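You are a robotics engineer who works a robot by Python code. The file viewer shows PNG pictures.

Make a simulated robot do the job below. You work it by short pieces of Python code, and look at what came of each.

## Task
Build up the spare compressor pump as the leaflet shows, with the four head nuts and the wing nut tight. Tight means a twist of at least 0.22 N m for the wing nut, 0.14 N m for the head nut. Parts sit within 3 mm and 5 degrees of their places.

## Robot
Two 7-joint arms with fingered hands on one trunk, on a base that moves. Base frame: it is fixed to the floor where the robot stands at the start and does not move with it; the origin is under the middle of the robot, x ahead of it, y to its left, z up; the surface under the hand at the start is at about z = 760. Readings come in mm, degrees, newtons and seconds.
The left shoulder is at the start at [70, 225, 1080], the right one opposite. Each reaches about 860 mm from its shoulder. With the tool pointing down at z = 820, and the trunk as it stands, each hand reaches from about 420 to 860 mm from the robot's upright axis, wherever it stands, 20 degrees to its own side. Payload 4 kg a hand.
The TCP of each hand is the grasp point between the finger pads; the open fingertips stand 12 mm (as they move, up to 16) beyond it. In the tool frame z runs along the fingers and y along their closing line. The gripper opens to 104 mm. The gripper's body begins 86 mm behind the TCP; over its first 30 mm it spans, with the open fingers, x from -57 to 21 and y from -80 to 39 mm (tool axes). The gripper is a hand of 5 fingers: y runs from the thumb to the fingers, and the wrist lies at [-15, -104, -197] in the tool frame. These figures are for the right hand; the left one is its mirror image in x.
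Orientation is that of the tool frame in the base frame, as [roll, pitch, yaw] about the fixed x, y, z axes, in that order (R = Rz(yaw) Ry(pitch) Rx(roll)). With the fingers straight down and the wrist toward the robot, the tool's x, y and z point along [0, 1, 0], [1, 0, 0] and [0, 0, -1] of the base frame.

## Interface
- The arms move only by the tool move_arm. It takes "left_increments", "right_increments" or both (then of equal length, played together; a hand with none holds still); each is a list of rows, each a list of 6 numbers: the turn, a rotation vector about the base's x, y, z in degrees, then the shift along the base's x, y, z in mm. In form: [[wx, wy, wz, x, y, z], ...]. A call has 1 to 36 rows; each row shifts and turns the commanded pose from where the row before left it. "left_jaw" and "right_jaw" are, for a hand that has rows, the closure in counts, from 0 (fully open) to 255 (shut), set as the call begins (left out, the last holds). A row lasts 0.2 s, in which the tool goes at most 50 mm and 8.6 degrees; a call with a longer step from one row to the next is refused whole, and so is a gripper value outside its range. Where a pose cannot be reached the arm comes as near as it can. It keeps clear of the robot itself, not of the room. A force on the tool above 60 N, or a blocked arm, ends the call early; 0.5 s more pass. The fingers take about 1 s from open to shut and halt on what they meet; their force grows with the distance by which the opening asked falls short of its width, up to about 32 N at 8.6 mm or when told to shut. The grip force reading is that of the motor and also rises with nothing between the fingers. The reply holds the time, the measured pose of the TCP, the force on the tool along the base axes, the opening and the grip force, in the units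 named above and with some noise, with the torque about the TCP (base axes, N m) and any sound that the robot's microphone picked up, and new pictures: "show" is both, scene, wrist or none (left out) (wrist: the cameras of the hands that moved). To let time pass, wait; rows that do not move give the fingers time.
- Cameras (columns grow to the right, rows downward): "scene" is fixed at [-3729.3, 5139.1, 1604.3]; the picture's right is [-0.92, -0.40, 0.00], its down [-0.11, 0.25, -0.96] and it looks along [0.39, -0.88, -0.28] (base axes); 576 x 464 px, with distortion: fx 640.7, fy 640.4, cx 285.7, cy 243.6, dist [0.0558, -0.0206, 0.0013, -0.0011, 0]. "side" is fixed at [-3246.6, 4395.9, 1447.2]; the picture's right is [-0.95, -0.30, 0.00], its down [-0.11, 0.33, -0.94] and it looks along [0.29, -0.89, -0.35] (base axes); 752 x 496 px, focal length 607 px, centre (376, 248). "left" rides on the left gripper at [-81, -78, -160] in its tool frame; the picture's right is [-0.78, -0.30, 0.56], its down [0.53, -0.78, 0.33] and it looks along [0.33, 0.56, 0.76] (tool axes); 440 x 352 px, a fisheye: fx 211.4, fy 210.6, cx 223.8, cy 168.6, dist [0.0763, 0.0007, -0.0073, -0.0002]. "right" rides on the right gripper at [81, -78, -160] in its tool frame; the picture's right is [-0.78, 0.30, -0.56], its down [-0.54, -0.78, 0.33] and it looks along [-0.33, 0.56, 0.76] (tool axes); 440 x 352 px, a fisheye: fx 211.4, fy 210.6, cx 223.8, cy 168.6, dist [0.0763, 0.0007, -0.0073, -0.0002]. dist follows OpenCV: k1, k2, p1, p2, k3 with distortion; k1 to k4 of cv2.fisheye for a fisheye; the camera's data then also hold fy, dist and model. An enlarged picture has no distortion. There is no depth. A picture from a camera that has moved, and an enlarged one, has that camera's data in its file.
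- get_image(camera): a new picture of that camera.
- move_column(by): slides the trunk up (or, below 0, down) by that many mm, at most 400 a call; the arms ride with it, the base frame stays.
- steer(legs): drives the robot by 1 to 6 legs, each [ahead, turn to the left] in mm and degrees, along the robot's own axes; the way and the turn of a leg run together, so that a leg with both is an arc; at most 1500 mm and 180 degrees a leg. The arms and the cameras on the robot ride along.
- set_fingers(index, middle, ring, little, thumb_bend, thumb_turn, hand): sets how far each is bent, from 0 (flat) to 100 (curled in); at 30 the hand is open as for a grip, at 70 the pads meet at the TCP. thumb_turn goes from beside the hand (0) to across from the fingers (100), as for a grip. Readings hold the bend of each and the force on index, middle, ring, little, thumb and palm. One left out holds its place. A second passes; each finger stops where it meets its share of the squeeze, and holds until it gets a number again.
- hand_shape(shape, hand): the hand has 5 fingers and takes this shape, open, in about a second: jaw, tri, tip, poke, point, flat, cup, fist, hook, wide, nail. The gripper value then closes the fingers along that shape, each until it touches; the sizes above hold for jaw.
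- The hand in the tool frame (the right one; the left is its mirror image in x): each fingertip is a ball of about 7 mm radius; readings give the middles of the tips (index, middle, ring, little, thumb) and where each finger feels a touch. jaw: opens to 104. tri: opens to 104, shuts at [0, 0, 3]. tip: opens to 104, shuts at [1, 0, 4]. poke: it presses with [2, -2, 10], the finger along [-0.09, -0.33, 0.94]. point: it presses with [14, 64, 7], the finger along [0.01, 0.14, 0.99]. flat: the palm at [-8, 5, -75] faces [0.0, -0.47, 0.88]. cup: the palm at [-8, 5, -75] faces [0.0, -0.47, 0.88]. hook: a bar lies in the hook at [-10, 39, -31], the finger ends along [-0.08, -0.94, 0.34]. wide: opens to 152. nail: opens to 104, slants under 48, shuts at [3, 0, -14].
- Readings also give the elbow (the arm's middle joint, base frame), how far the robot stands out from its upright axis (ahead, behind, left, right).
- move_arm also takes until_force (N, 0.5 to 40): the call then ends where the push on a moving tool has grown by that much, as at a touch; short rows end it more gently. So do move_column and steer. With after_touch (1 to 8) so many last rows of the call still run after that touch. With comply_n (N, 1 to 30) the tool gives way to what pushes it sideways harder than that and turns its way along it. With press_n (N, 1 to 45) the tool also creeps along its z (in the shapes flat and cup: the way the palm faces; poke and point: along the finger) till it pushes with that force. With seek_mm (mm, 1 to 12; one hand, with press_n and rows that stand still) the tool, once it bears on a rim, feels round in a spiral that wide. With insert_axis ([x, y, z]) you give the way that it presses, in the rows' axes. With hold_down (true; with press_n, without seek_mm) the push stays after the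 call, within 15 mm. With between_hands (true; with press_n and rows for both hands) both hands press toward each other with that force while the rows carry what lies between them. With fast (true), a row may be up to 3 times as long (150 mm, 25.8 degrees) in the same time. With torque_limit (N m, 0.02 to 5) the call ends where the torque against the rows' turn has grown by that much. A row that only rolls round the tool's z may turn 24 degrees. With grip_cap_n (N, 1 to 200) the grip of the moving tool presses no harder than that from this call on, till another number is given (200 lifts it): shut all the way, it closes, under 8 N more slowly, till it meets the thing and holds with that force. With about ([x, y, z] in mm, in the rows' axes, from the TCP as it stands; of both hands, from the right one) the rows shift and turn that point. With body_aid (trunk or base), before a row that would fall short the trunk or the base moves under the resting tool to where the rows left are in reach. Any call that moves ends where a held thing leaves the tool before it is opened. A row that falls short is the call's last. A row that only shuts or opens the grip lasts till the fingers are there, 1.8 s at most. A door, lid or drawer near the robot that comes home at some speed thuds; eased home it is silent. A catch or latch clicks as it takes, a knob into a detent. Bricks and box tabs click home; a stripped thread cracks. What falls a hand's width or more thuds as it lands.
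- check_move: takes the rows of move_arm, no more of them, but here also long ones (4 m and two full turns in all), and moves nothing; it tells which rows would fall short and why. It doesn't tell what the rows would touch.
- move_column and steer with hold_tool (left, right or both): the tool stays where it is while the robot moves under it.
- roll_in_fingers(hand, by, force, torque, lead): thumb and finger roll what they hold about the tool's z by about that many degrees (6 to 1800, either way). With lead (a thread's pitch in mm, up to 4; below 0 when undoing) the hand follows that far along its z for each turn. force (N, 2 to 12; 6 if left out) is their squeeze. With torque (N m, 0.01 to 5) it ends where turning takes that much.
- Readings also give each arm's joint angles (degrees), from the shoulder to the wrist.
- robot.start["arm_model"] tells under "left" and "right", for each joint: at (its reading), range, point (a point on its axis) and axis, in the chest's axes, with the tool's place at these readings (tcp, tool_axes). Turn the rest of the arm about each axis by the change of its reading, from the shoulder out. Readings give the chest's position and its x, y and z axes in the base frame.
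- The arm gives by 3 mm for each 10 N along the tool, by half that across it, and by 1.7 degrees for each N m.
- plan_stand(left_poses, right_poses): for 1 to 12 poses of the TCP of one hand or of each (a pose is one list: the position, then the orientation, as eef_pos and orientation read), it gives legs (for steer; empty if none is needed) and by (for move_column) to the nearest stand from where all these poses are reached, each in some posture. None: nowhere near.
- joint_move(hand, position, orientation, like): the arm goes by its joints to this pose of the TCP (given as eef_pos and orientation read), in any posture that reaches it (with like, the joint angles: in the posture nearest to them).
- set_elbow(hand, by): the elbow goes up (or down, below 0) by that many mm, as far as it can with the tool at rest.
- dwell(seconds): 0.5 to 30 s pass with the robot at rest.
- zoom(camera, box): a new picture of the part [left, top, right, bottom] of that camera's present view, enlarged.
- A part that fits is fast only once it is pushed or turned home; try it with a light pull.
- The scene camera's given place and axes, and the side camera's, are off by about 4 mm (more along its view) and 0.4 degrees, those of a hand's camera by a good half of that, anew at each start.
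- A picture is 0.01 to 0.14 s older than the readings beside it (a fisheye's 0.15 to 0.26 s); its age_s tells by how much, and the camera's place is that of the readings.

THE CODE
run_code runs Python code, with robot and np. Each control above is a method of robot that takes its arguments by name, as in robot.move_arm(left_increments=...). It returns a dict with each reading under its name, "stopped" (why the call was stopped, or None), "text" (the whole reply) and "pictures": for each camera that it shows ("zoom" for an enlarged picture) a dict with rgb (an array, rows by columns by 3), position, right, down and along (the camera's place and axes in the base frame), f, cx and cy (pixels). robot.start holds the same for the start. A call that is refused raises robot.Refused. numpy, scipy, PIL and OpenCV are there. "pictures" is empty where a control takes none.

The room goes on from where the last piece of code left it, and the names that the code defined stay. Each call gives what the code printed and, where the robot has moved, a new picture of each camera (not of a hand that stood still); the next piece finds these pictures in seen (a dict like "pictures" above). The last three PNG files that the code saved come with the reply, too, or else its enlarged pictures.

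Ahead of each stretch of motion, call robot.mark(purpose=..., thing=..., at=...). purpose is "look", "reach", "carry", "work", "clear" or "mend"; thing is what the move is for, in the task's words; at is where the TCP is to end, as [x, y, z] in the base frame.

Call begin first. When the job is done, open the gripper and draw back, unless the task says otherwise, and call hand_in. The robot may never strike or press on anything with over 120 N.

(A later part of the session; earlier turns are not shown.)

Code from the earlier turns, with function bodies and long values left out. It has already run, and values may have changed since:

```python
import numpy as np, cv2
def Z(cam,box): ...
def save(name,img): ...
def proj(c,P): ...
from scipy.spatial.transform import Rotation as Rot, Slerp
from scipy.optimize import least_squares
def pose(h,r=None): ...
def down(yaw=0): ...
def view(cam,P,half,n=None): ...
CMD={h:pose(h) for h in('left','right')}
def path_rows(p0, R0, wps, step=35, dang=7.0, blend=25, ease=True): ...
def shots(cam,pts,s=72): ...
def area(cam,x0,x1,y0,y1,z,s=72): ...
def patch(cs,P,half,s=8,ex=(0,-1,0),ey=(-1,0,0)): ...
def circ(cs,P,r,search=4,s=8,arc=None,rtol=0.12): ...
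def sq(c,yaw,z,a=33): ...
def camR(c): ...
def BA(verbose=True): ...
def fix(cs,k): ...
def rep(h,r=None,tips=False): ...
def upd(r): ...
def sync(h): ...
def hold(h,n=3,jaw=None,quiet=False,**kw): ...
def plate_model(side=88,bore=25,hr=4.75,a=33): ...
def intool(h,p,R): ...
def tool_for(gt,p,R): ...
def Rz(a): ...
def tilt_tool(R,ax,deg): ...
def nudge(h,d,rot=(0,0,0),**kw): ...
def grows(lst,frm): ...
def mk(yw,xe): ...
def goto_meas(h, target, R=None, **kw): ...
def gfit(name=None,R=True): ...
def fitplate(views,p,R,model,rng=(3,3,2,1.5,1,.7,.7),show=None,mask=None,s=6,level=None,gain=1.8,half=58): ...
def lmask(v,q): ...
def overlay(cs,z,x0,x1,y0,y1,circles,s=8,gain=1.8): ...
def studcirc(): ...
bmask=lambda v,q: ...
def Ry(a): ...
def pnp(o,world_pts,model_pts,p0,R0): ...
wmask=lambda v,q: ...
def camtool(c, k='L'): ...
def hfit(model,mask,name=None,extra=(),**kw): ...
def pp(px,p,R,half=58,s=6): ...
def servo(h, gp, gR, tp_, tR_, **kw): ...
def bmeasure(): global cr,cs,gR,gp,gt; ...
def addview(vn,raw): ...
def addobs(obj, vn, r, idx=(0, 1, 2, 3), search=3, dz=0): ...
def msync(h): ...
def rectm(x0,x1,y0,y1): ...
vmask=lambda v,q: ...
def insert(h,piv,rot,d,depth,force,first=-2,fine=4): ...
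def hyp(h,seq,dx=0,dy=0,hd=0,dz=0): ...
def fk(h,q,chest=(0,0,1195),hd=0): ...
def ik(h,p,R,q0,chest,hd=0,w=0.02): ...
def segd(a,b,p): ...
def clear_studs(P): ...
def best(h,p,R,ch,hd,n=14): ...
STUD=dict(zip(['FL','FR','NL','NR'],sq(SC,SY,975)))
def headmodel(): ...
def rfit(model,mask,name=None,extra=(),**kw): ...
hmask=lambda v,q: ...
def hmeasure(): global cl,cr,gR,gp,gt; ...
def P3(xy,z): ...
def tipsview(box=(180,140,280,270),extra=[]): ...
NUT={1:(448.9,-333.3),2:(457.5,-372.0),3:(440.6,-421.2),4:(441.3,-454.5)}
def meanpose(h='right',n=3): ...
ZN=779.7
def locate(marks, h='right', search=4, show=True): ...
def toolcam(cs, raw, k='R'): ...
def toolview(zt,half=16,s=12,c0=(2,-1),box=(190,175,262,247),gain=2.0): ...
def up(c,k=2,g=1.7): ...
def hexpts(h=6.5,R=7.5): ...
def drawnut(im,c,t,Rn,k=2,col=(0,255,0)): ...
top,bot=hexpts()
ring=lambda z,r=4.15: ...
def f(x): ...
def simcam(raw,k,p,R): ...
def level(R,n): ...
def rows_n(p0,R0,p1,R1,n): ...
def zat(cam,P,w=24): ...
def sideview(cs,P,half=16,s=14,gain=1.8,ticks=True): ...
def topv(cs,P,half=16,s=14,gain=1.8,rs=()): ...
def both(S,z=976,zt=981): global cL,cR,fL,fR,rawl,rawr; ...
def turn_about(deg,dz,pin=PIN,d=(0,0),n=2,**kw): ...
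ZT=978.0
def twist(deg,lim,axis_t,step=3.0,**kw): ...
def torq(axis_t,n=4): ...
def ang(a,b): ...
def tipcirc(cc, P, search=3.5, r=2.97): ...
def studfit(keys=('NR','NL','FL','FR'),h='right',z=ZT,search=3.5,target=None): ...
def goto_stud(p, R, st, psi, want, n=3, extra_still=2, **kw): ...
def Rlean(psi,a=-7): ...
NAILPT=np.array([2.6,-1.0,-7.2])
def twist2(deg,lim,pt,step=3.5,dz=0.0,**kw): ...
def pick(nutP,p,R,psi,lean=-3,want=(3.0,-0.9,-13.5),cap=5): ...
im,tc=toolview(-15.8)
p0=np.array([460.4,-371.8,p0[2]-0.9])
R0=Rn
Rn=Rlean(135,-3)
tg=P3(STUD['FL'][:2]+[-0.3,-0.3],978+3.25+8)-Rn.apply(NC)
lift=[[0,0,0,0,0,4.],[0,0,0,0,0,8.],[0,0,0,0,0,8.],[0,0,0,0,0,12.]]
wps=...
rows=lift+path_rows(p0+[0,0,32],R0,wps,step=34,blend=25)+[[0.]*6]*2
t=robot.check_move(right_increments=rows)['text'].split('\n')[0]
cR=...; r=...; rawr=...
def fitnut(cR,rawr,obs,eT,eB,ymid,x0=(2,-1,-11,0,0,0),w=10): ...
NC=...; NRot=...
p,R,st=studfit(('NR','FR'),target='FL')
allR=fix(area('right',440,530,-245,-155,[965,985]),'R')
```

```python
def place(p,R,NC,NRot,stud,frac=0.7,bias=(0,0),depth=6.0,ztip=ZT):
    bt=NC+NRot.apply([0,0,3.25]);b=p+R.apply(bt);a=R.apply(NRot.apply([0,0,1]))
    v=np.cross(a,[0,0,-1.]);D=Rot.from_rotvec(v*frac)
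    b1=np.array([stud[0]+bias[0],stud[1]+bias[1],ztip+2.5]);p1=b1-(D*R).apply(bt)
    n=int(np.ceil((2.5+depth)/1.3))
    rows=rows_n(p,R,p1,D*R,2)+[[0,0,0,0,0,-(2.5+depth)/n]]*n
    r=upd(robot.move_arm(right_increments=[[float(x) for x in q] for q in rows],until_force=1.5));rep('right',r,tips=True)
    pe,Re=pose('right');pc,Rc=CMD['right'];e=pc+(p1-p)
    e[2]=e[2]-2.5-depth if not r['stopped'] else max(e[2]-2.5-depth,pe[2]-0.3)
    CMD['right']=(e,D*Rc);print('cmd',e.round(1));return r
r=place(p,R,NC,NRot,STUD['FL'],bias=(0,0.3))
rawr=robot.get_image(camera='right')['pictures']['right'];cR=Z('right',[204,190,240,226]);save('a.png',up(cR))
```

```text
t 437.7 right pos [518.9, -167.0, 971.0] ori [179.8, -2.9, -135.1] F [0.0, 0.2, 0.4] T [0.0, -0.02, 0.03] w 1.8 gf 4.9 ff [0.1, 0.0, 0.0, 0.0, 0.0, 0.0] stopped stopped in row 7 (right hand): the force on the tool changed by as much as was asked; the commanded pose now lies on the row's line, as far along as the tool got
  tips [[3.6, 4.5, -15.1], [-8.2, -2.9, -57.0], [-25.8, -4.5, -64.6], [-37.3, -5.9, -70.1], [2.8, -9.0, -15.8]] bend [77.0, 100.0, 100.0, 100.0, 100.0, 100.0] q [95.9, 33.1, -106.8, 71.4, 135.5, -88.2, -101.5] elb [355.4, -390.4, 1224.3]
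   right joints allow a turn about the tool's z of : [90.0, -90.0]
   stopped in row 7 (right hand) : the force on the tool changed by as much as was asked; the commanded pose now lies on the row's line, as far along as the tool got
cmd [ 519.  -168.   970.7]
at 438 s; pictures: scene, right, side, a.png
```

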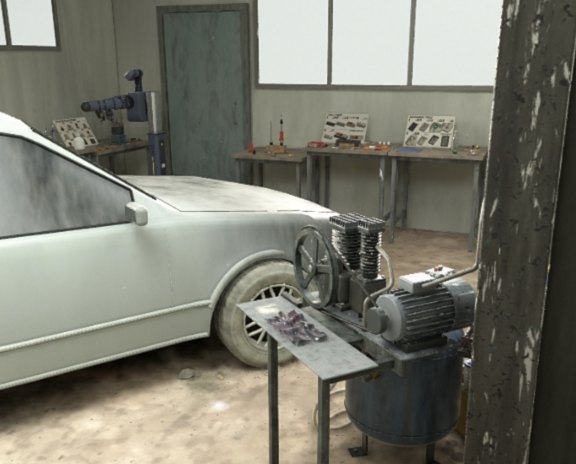

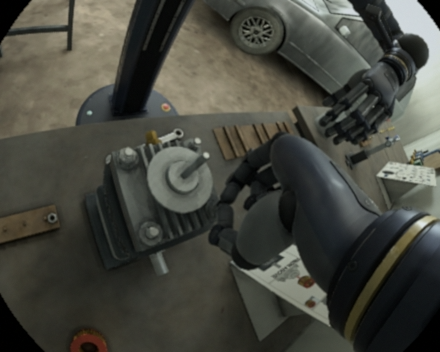

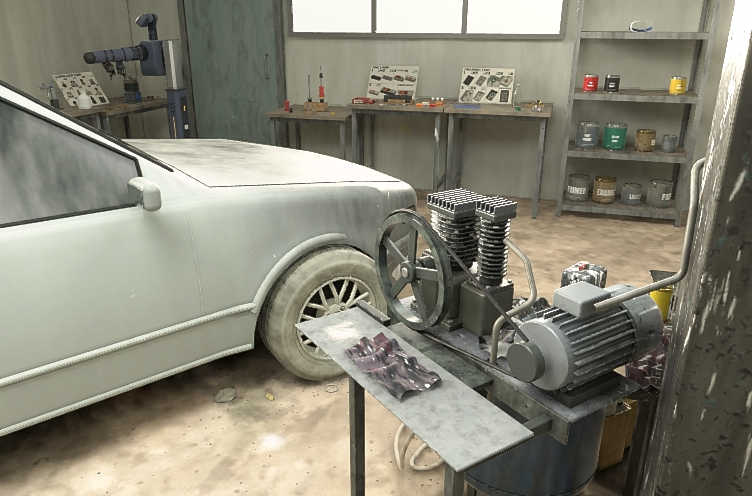

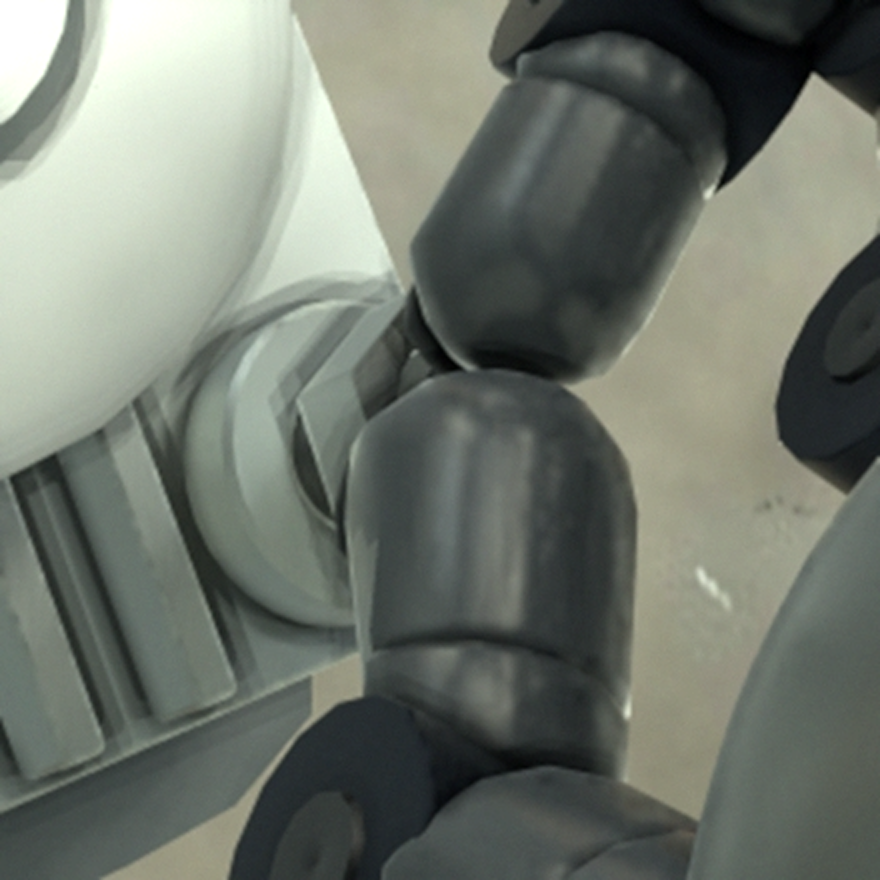

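```python
r=hold('right',3,jaw=212,grip_cap_n=200)
p,R,st=studfit(('NR','FR','FL'),target='FL')
rawr=robot.get_image(camera='right')['pictures']['right'];cR=Z('right',[200,190,236,226]);save('a.png',up(cR))
S=STUD['FL'];save('b.png',both(S,zt=978))
```

```text
t 439.0 right pos [518.2, -165.9, 971.8] ori [179.7, -2.9, -135.2] F [0.0, -0.2, -0.1] T [-0.01, -0.01, 0.04] w 17.6 gf 0.1 ff [0.0, 0.0, 0.1, 0.0, 0.0, 0.1] stopped None
  tips [[2.8, 15.8, -13.4], [-9.1, -4.3, -48.1], [-24.9, -7.4, -54.5], [-38.1, -7.7, -62.3], [3.1, -16.6, -15.0]] bend [72.0, 93.0, 95.0, 96.0, 50.0, 100.0] q [95.8, 32.9, -106.8, 71.1, 135.4, -88.3, -101.6] elb [355.0, -389.0, 1223.0]
   right_mean force : [-0.07, -0.14, 0.0]
   right joints allow a turn about the tool's z of : [90.0, -90.0]
studfit rec [ 518.8 -167.1  970.3] corr [ 0.45 -0.75  0.18 -0.07] res 0.06 [[-0.4, 0.7], [-0.6, 0.7], [-0.4, 0.6]]
 true TCP [ 519.3 -167.9  970.5] stud tip in tool [ 0.92  0.89 -7.51]
ex [-0.84 -0.54  0.  ]
at 439 s; pictures: scene, right, side, loc.png, a.png, b.png
```

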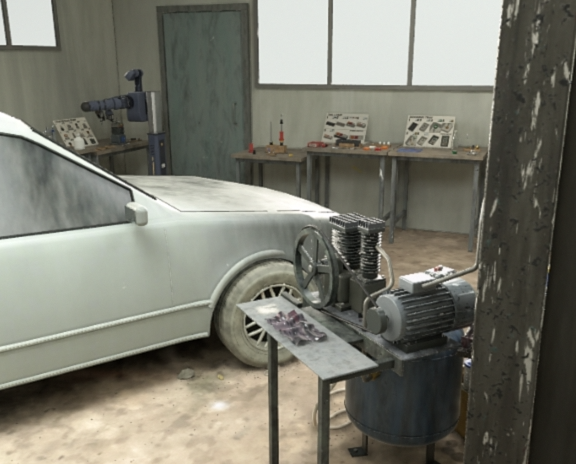

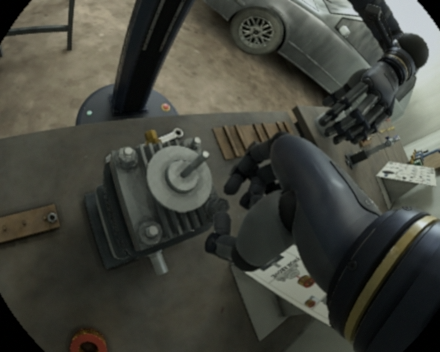

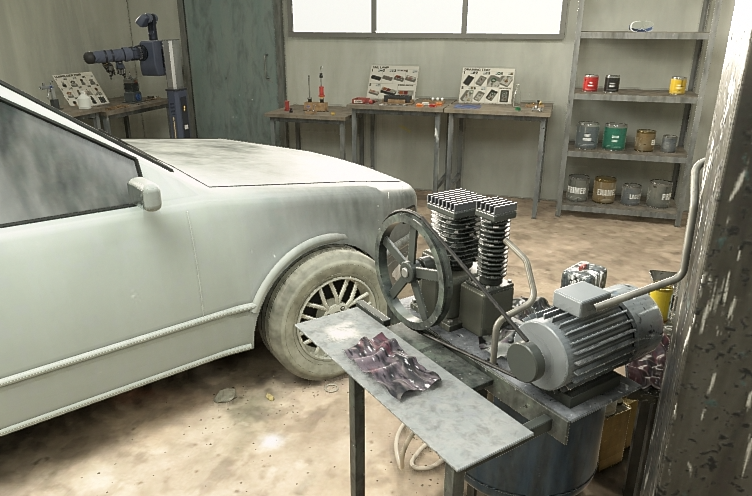

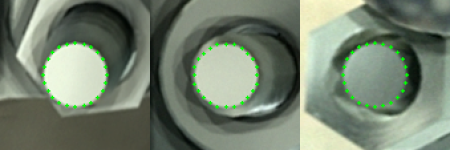

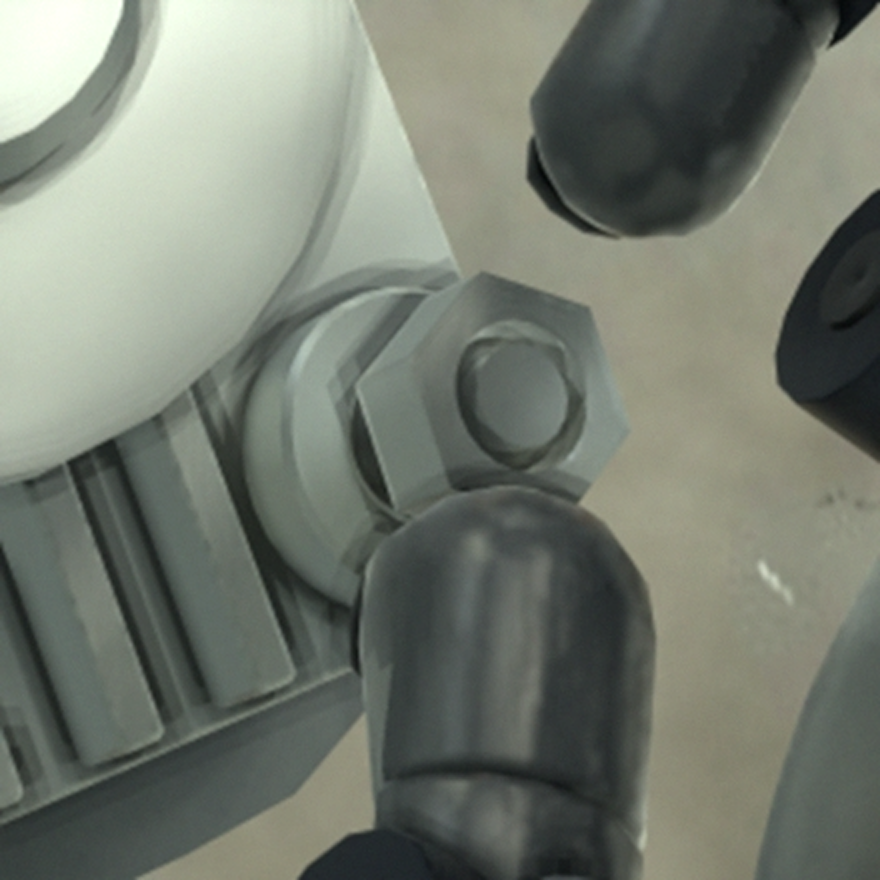

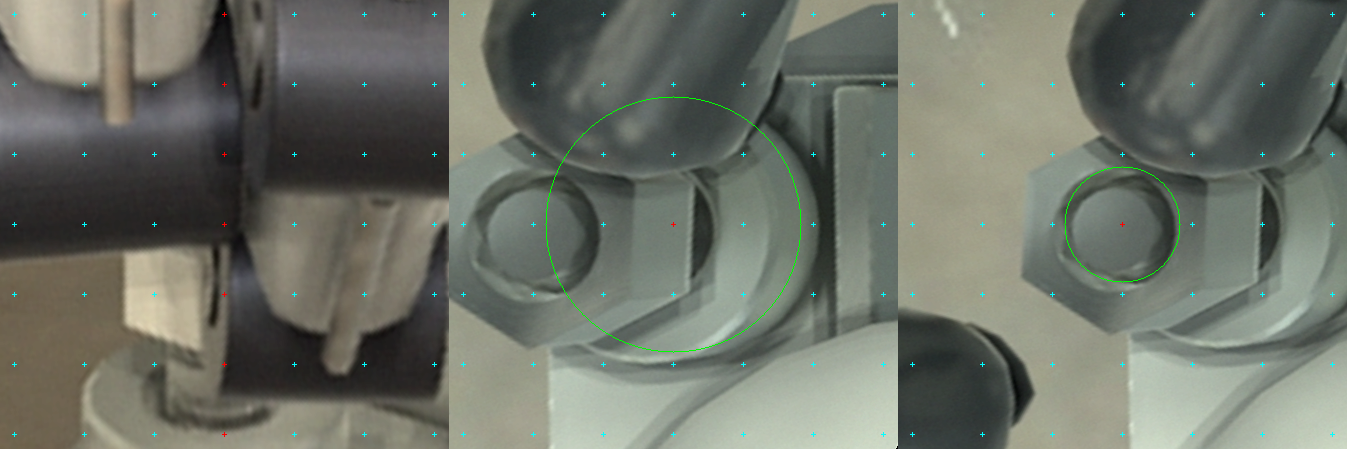

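```python
def goto_stud2(p,R,st,Rn,want,n=3,extra_still=0,dxy=(0,0),**kw):
    # step from the tracked command by the measured error
    P=p+R.apply(st);tg=P-Rn.apply(want);pc,Rc=CMD['right'];tc=pc+(tg-p)+[dxy[0],dxy[1],0]
    rows=rows_n(pc,Rc,tc,Rn,n)+[[0.]*6]*extra_still
    r=upd(robot.move_arm(right_increments=rows,**kw));CMD['right']=(tc,Rn);rep('right',r);return r
robot.mark(purpose='work',thing='second head nut',at=[519.5,-165.5,958.])
r=goto_stud2(p,R,st,down(135),(2.5,-0.5,-13.3),n=2)
r=upd(robot.roll_in_fingers(hand='right',by=1080,lead=1.8));rep('right',r,tips=True);sync('right')
p,R,st=studfit(('NR','FR','FL'),target='FL')
save('b.png',both(S,zt=972))
```

```text
t 439.9 right pos [519.6, -165.4, 965.8] ori [-179.7, 0.3, -135.2] F [-0.3, 0.2, -0.1] T [0.02, -0.02, -0.04] w 17.6 gf 0.1 ff [0.0, 0.0, 0.0, 0.0, 0.0, 0.1] stopped None
   right joints allow a turn about the tool's z of : [80.0, -90.0]
t 497.3 right pos [519.3, -165.0, 961.3] ori [-179.6, 0.1, -135.2] F [0.0, 0.4, 0.3] T [0.0, -0.04, 0.02] w 15.8 gf 0.1 ff [0.0, 0.1, 0.0, 0.0, 0.0, 0.1] stopped None
  tips [[8.8, 15.4, -12.4], [-8.3, -2.7, -50.7], [-24.8, -6.1, -58.3], [-36.6, -6.6, -63.1], [-1.8, -15.7, -16.1]] bend [73.0, 95.0, 97.0, 98.0, 50.0, 100.0] q [94.7, 34.8, -106.0, 73.7, 134.1, -84.8, -102.8] elb [349.3, -398.4, 1215.2]
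   right_mean force : [-0.02, 0.92, 1.15]
   fingers rolled : 1080.0
   strokes : 28
studfit rec [ 519.  -165.1  959.8] corr [ 0.69 -1.6   0.24  0.01] res 0.03 [[-0.6, 1.5], [-0.7, 1.5], [-0.7, 1.4]]
 true TCP [ 519.7 -166.7  960. ] stud tip in tool [  1.55   0.28 -18.  ]
ex [-0.84 -0.54  0.  ]
at 497 s; pictures: scene, right, side, loc.png, b.png
```

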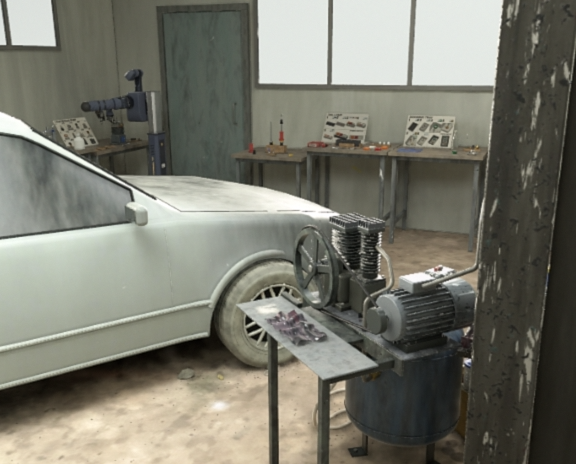

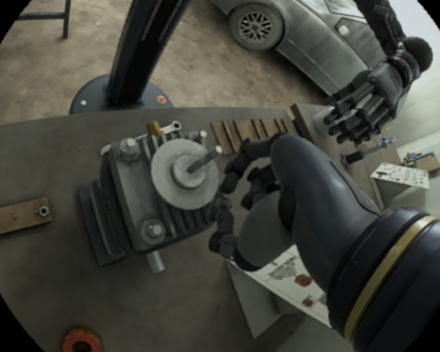

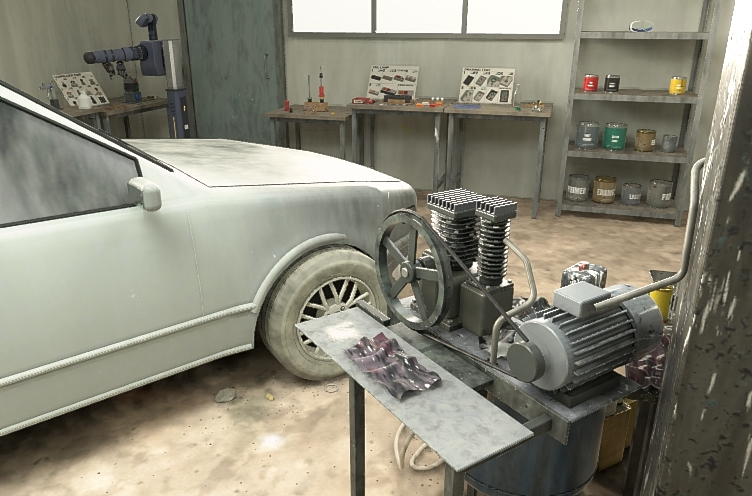

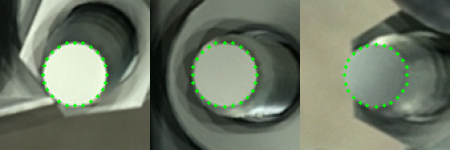

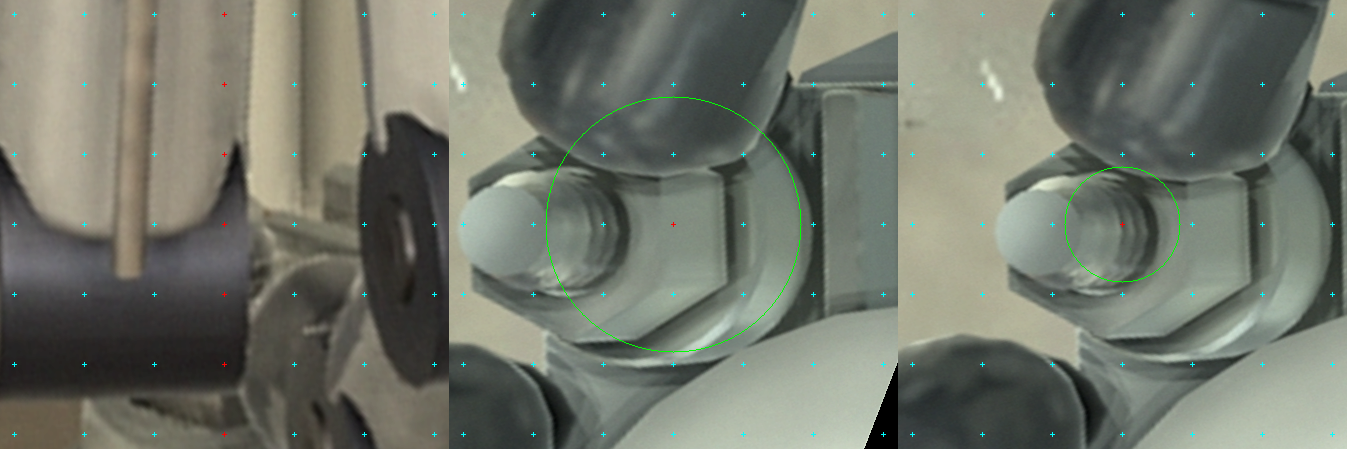

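```python
r=upd(robot.roll_in_fingers(hand='right',by=300,lead=1.6,force=9));rep('right',r,tips=True);sync('right')
p,R,st=studfit(('NR','FR','FL'),target='FL')
def nutview(S,z=971.1):
    c,_=zat('right',P3(S,z),36);cf=fix([c],'R')[0]
    return topv([cf],P3(S,z),half=12,s=30,gain=2.2)
save('a.png',nutview(S))
```

```text
t 518.2 right pos [520.0, -165.8, 958.2] ori [-179.6, 0.1, -135.2] F [-0.8, 0.0, 0.5] T [0.02, 0.0, -0.02] w 16.9 gf 0.1 ff [0.0, 0.1, 0.1, 0.0, 0.0, 0.1] stopped None
  tips [[6.1, 15.8, -13.2], [-7.9, -2.4, -51.9], [-24.8, -5.7, -58.7], [-37.6, -6.1, -65.0], [0.6, -15.0, -15.7]] bend [73.0, 96.0, 98.0, 99.0, 50.0, 100.0] q [94.6, 34.8, -106.0, 73.7, 134.0, -84.7, -102.9] elb [346.6, -395.3, 1217.5]
   right_mean force : [-0.23, 0.43, 0.98]
   fingers rolled : 301.0
   strokes : 9
studfit rec [ 520.1 -165.6  958.4] corr [-0.42 -0.91  0.34 -0.01] res 0.03 [[0.6, 0.8], [0.4, 0.8], [0.4, 0.7]]
 true TCP [ 519.6 -166.5  958.8] stud tip in tool [  1.69   0.12 -19.24]
at 518 s; pictures: scene, side, loc.png, a.png
```

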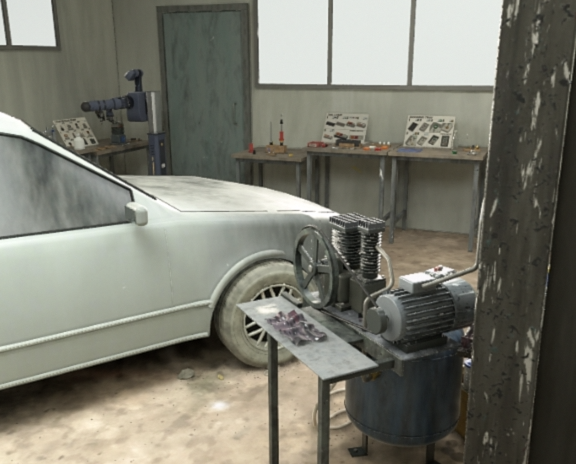

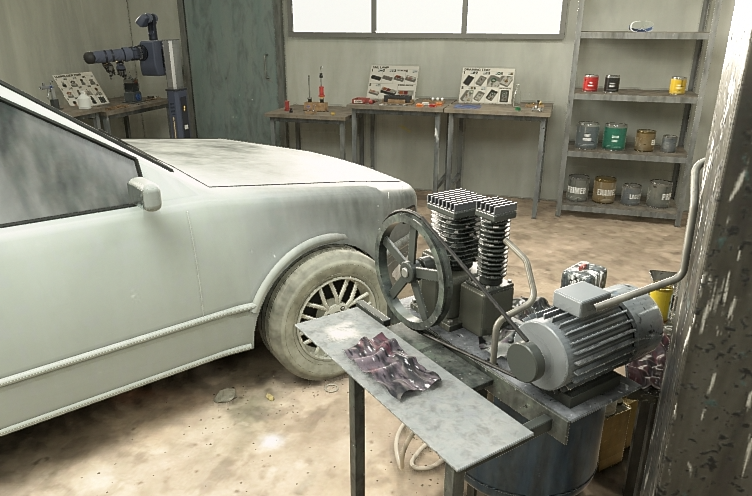

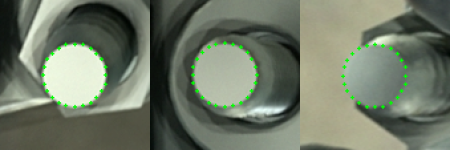

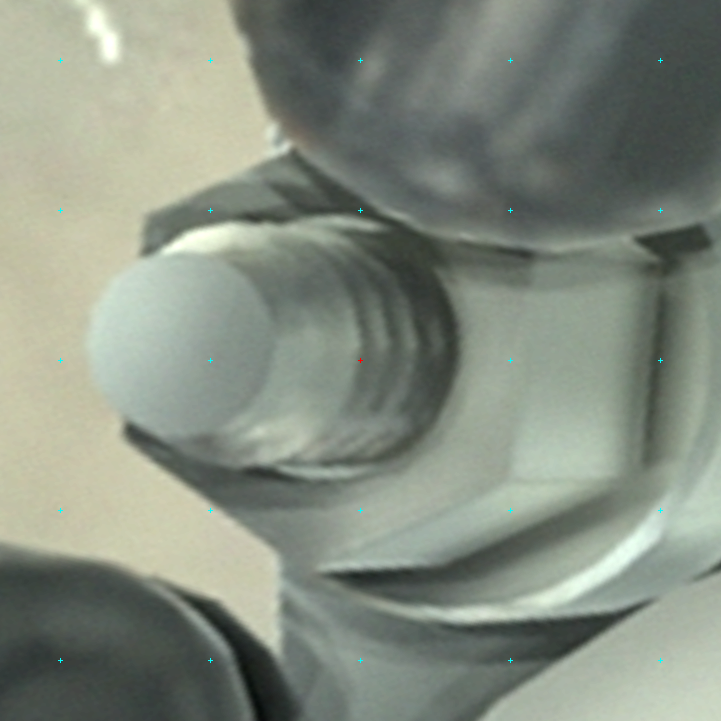

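```python
def setup_twist(p,R,st,psi,lean=-4.5,z=965.3):
    P=p+R.apply(st);Rn=Rlean(psi,lean);tg=P3(P,z)-Rn.apply(NAILPT)
    rows=rows_n(p,R,tg,Rn,2)+[[0.]*6]*2
    r=upd(robot.move_arm(right_increments=rows));rep('right',r);sync('right');return r
r=setup_twist(p,R,st,146)
p,R,st=studfit(('NR','FR','FL'),target='FL')
e=P3(p+R.apply(st),965.3)-(p+R.apply(NAILPT));print('nail error',e.round(2))
```

```text
t 519.2 right pos [516.7, -162.8, 959.3] ori [175.2, 0.0, -123.9] F [0.8, 0.7, 0.6] T [-0.01, -0.02, -0.01] w 18.6 gf 0.1 ff [0.0, 0.0, 0.1, 0.1, 0.1, 0.0] stopped None
   right_mean force : [0.31, 0.09, 0.31]
   right joints allow a turn about the tool's z of : [100.0, -70.0]
studfit rec [ 518.6 -162.4  959.1] corr [ 0.42 -0.87 -1.02 -0.03] res 0.1 [[-1.1, 1.2], [-0.7, 1.2], [-0.6, 1.8]]
 true TCP [ 519.1 -163.3  958.1] stud tip in tool [  3.96  -0.09 -20.03]
nail error [-0.66 -1.24  0.16]
at 519 s; pictures: scene, right, side, loc.png
```

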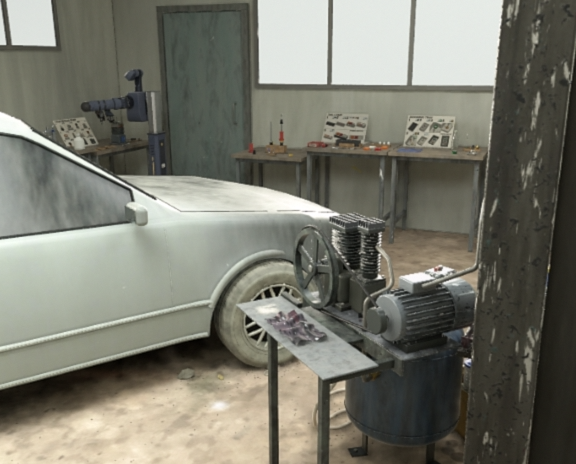

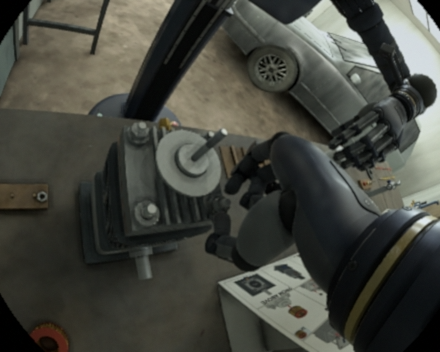

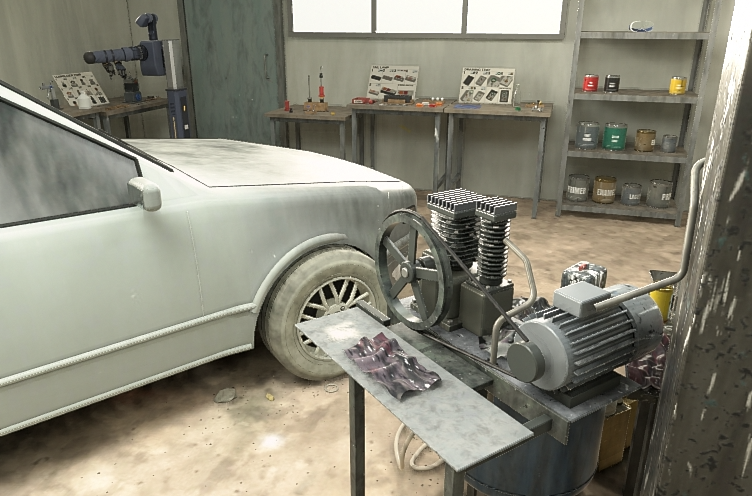

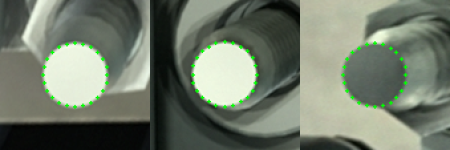

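```python
def grip_twist(e,deg=20,lim=0.21,pre=4.0):
    r=upd(robot.move_arm(right_increments=[[0.,0.,0.,float(e[0]),float(e[1]),float(e[2])],[0.]*6],right_jaw=226,grip_cap_n=200));rep('right',r,tips=True)
    r=upd(robot.move_arm(right_increments=[[0,0,0,0,0,-pre*0.6],[0,0,0,0,0,-pre*0.4]],right_jaw=255));rep('right',r,tips=True)
    ok=r['right_fingertips'][0][1]-r['right_fingertips'][4][1]>20.5
    if ok:
        r=twist2(deg,lim,(2.6,-1.5,-10),step=5)
        torq((2.6,-0.5),2)
    return r
r=grip_twist(e)
save('a.png',nutview(S))
```

```text
t 520.0 right pos [518.8, -164.8, 958.3] ori [175.3, -0.1, -124.0] F [1.6, -2.3, 0.5] T [0.0, -0.02, 0.02] w 12.3 gf 11.4 ff [7.5, 0.0, 0.0, 0.1, 9.9, 0.1] stopped None
  tips [[3.6, 11.6, -14.9], [-8.9, -3.0, -49.3], [-25.2, -7.6, -58.7], [-35.7, -8.2, -65.3], [2.0, -12.1, -15.4]] bend [74.0, 95.0, 97.0, 98.0, 50.0, 100.0] q [91.7, 30.0, -103.9, 65.1, 135.3, -95.6, -113.9] elb [364.0, -372.4, 1205.4]
   right_touch : [[0.4, 5.6, -11.1], None, None, None, [-0.4, -6.8, -9.2]]
   right joints allow a turn about the tool's z of : [100.0, -70.0]
t 520.9 right pos [518.7, -164.6, 958.7] ori [175.6, 0.1, -124.0] F [3.7, -3.3, 8.4] T [-0.01, -0.06, 0.02] w 10.6 gf 32.4 ff [27.0, 0.0, 0.0, 0.2, 31.3, 0.1] stopped None
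  tips [[4.1, 10.6, -14.8], [-8.3, -2.6, -58.0], [-24.6, -6.5, -64.1], [-37.0, -5.8, -70.0], [2.0, -12.1, -15.4]] bend [74.0, 100.0, 100.0, 100.0, 50.0, 100.0] q [91.7, 30.1, -103.8, 65.2, 135.1, -95.4, -113.8] elb [364.0, -372.4, 1205.4]
   right_touch : [[0.5, 5.6, -10.3], None, None, None, [-1.2, -7.4, -7.4]]
   right joints allow a turn about the tool's z of : [100.0, -70.0]
t 522.1 right pos [519.3, -165.1, 958.6] ori [175.3, 0.5, -143.9] F [0.9, -4.8, 9.9] T [-0.03, -0.02, 0.03] w 9.7 gf 32.0 ff [28.2, 0.1, 0.0, 0.1, 32.6, 0.0] stopped None
  tips [[4.1, 10.6, -14.8], [-8.3, -1.8, -57.8], [-24.8, -5.7, -65.5], [-37.2, -4.4, -71.6], [1.8, -13.2, -16.1]] bend [74.0, 100.0, 100.0, 100.0, 50.0, 100.0] q [93.0, 37.5, -105.1, 73.5, 138.4, -81.5, -99.2] elb [341.1, -410.4, 1210.8]
   right_touch : [[0.2, 6.0, -8.5], None, None, None, [-0.6, -7.2, -9.3]]
   right joints allow a turn about the tool's z of : [80.0, -90.0]
torque about the stud [0.039 0.029] mean 0.034 F [ 1.89 -4.25 10.  ] [28.2, 0.0, 0.1, 0.1, 32.3, 0.0]
at 523 s; pictures: scene, right, side, a.png
```

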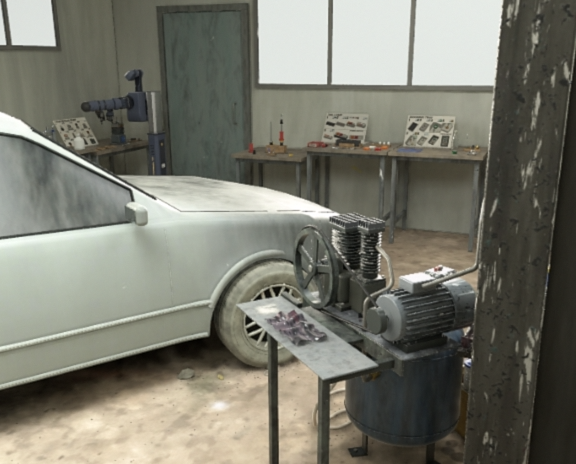

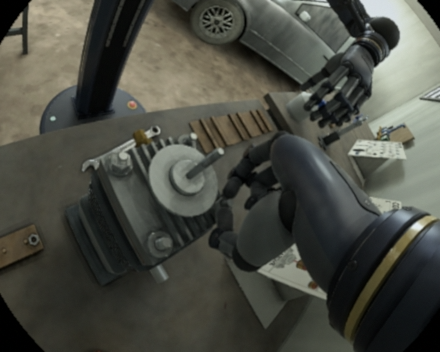

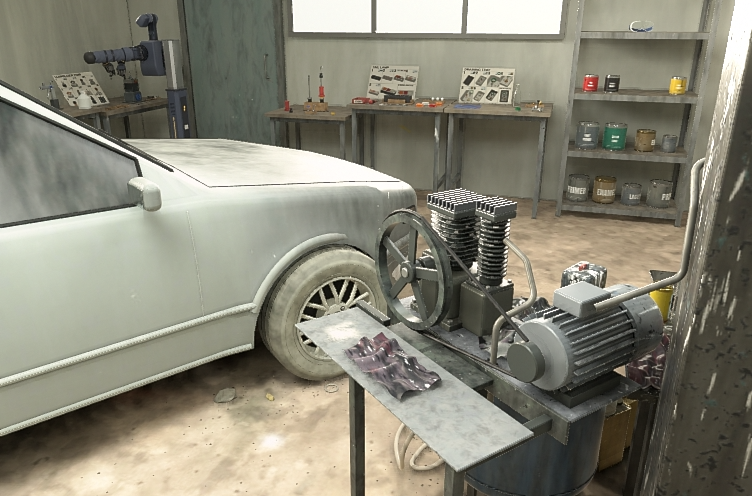

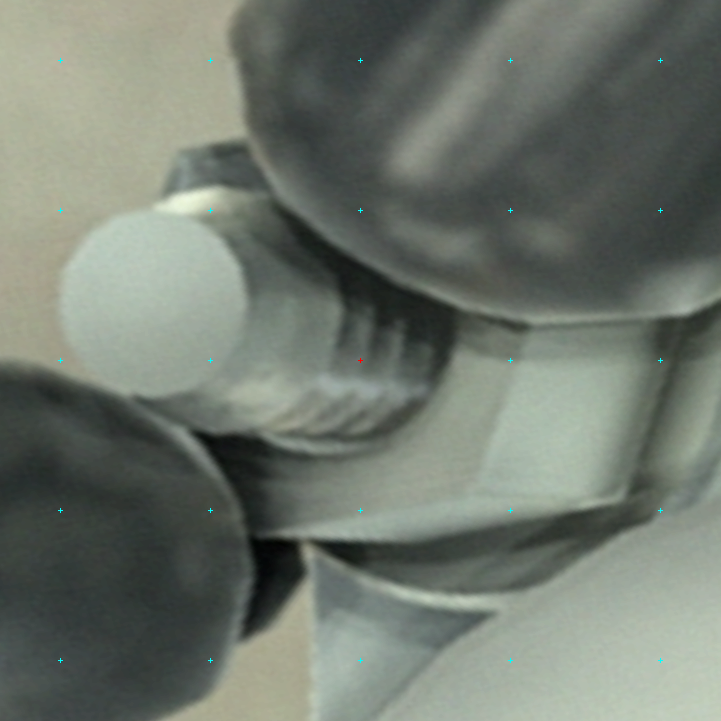

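```python
r=twist2(20,0.19,(2.6,-1.5,-10),step=5)
torq((2.6,-0.5),2)
save('a.png',nutview(S))
```

```text
t 524.3 right pos [519.8, -164.5, 958.7] ori [175.2, 0.6, -164.0] F [1.1, -4.0, 9.4] T [-0.03, -0.02, 0.07] w 9.7 gf 31.9 ff [28.2, 0.1, 0.0, 0.0, 32.7, 0.0] stopped None
  tips [[4.1, 10.6, -14.8], [-8.3, -1.8, -57.8], [-24.8, -5.7, -65.5], [-37.2, -4.4, -71.6], [1.8, -13.2, -16.1]] bend [74.0, 100.0, 100.0, 100.0, 50.0, 100.0] q [95.1, 44.9, -107.2, 83.5, 137.9, -65.7, -83.2] elb [313.3, -444.2, 1216.3]
   right_touch : [[-0.1, 6.0, -8.7], None, None, None, [-0.1, -7.3, -9.1]]
   right joints allow a turn about the tool's z of : [50.0, -110.0]
torque about the stud [0.046 0.054] mean 0.05 F [ 1.53 -5.87  9.26] [27.0, 0.1, 0.0, 0.0, 32.9, 0.1]
at 525 s; pictures: scene, right, side, a.png
```

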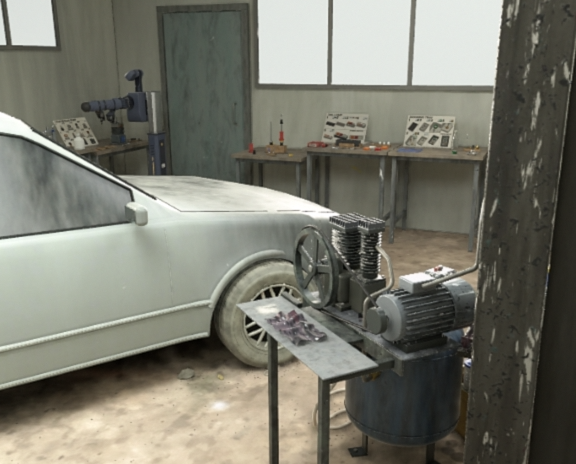

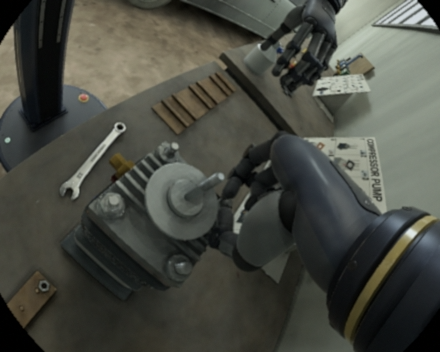

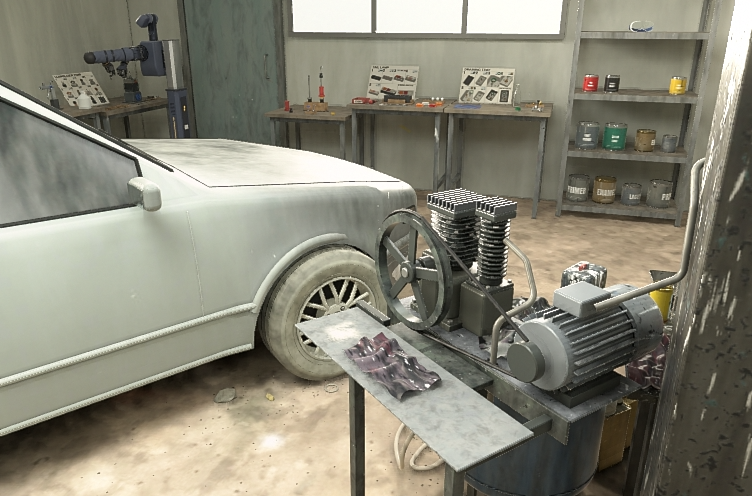

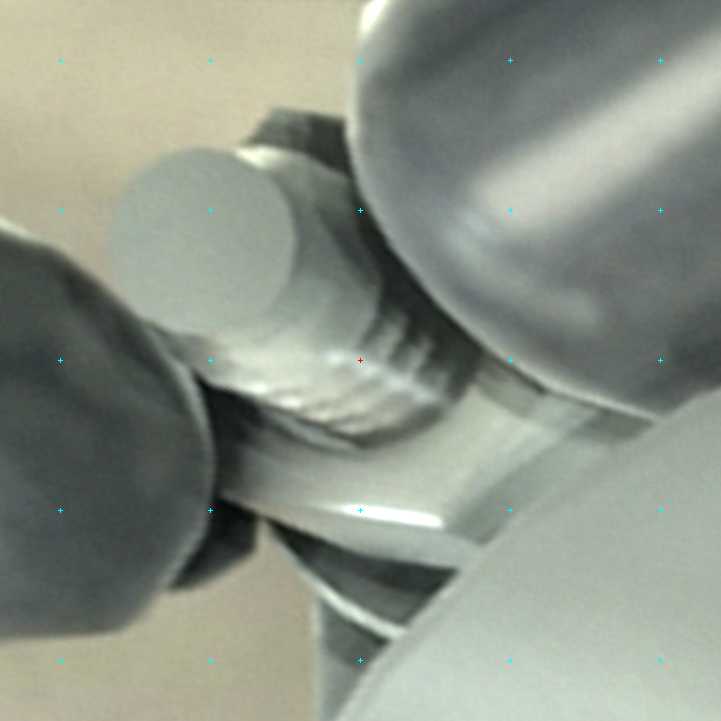

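```python
def back_swing(deg=60,pre=4.0,pt=(2.6,-1.5,-10)):
    p,R=pose('right');ab=R.apply(pt);n=int(np.ceil(deg/8.5))
    rows=[[0.,0.,0.,0.,0.,pre]]+[[0.,0.,deg/n,0.,0.,0.]]*n+[[0.]*6]
    r=upd(robot.move_arm(right_increments=rows,about=[float(x) for x in ab],right_jaw=210));rep('right',r);return r
r=back_swing(58)
p,R,st=studfit(('NR','FR','FL'),target='FL')
e=P3(p+R.apply(st),965.3)-(p+R.apply(NAILPT));print('nail error',e.round(2))
save('a.png',nutview(S))
```

```text
t 527.3 right pos [516.8, -164.8, 958.3] ori [175.3, 0.1, -105.9] F [0.7, 0.0, 0.5] T [-0.03, 0.02, 0.01] w 18.7 gf 0.0 ff [0.0, 0.0, 0.0, 0.0, 0.1, 0.0] stopped None
   right joints allow a turn about the tool's z of : [120.0, -50.0]
studfit rec [ 517.2 -164.2  958. ] corr [-1.01 -1.12  0.13 -0.1 ] res 0.03 [[1.0, 1.1], [1.0, 1.1], [1.1, 0.9]]
 true TCP [ 516.2 -165.3  958.1] stud tip in tool [  1.68  -1.02 -20.05]
nail error [1.29 0.59 0.1 ]
at 527 s; pictures: scene, right, side, loc.png, a.png
```

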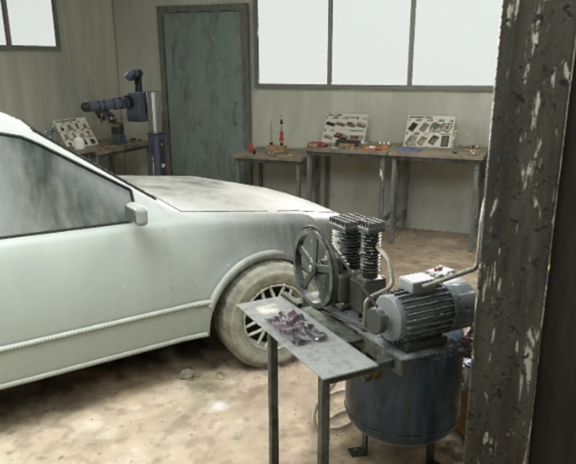

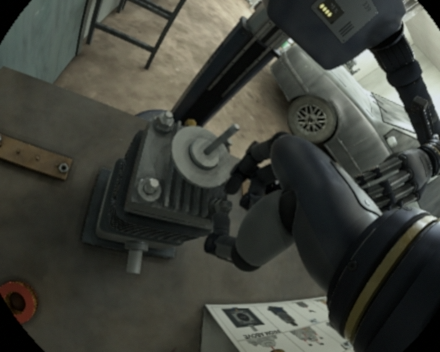

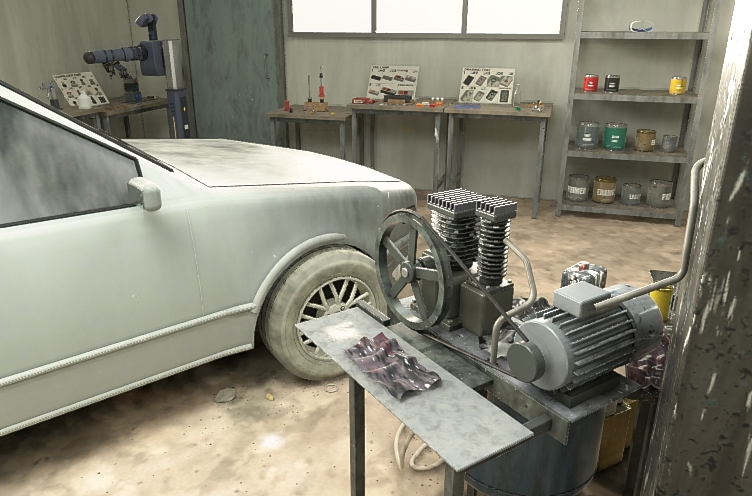

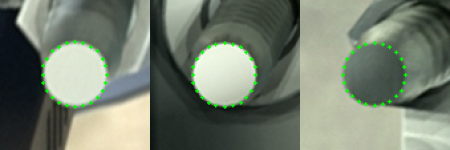

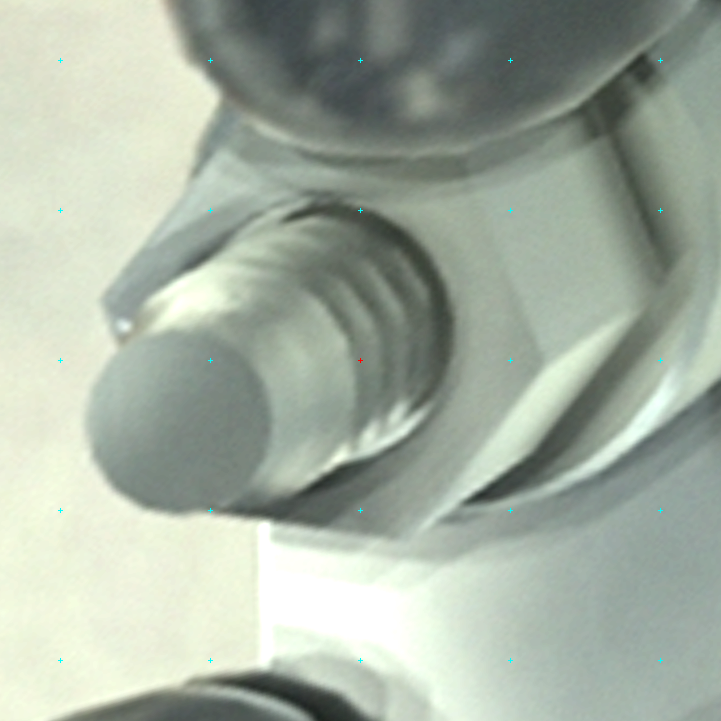

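```python
r=grip_twist(e*0.7,deg=56,lim=0.19)
save('a.png',nutview(S))
```

```text
t 528.6 right pos [517.7, -163.4, 960.6] ori [175.3, 0.1, -105.9] F [3.3, -1.1, 2.0] T [-0.02, -0.02, 0.03] w 11.8 gf 3.1 ff [1.8, 0.0, 0.0, 0.0, 4.9, 0.1] stopped None
  tips [[2.9, 12.5, -14.7], [-8.1, -5.0, -56.0], [-24.6, -7.8, -62.4], [-36.4, -7.1, -70.0], [3.4, -13.2, -15.3]] bend [74.0, 99.0, 100.0, 100.0, 50.0, 100.0] q [91.8, 24.0, -104.7, 60.4, 131.0, -105.3, -127.6] elb [375.6, -344.7, 1203.7]
   right_touch : [[0.7, 5.7, -10.1], None, None, None, [4.3, -7.2, -11.5]]
   right joints allow a turn about the tool's z of : [120.0, -50.0]
t 529.5 right pos [517.6, -163.0, 960.1] ori [175.3, 0.2, -105.9] F [2.9, -1.6, 7.8] T [-0.02, 0.01, 0.03] w 11.0 gf 19.0 ff [13.9, 0.1, 0.1, 0.1, 16.7, 0.1] stopped None
  tips [[3.9, 11.7, -15.4], [-8.3, -4.4, -53.8], [-25.1, -4.8, -62.7], [-37.5, -7.5, -67.4], [3.4, -13.2, -15.3]] bend [74.0, 98.0, 99.0, 100.0, 50.0, 100.0] q [91.7, 24.0, -104.6, 60.2, 130.9, -105.3, -127.8] elb [378.2, -340.7, 1204.6]
   right_touch : [[1.0, 6.8, -10.4], None, None, None, [4.2, -6.4, -9.5]]
   right joints allow a turn about the tool's z of : [120.0, -50.0]
t 532.3 right pos [520.9, -164.2, 962.0] ori [175.6, 0.2, -161.8] F [2.7, -4.2, 15.2] T [-0.04, 0.07, 0.1] w 6.2 gf 32.1 ff [24.9, 0.0, 0.0, 0.0, 31.3, 0.0] stopped None
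  tips [[3.6, 8.2, -14.6], [-8.1, -3.5, -60.1], [-24.4, -4.9, -65.1], [-38.1, -6.4, -69.9], [-1.6, -8.1, -16.8]] bend [76.0, 100.0, 100.0, 100.0, 100.0, 100.0] q [93.5, 43.9, -105.1, 81.8, 136.7, -68.3, -84.1] elb [317.7, -441.2, 1216.0]
   right_touch : [[3.1, 3.7, -10.2], None, None, None, [3.4, -3.6, -9.6]]
   right joints allow a turn about the tool's z of : [60.0, -110.0]
torque about the stud [0.076 0.067] mean 0.072 F [ 2.83 -4.22 14.13] [24.0, 0.1, 0.0, 0.1, 30.7, 0.0]
at 533 s; pictures: scene, right, side, a.png
```

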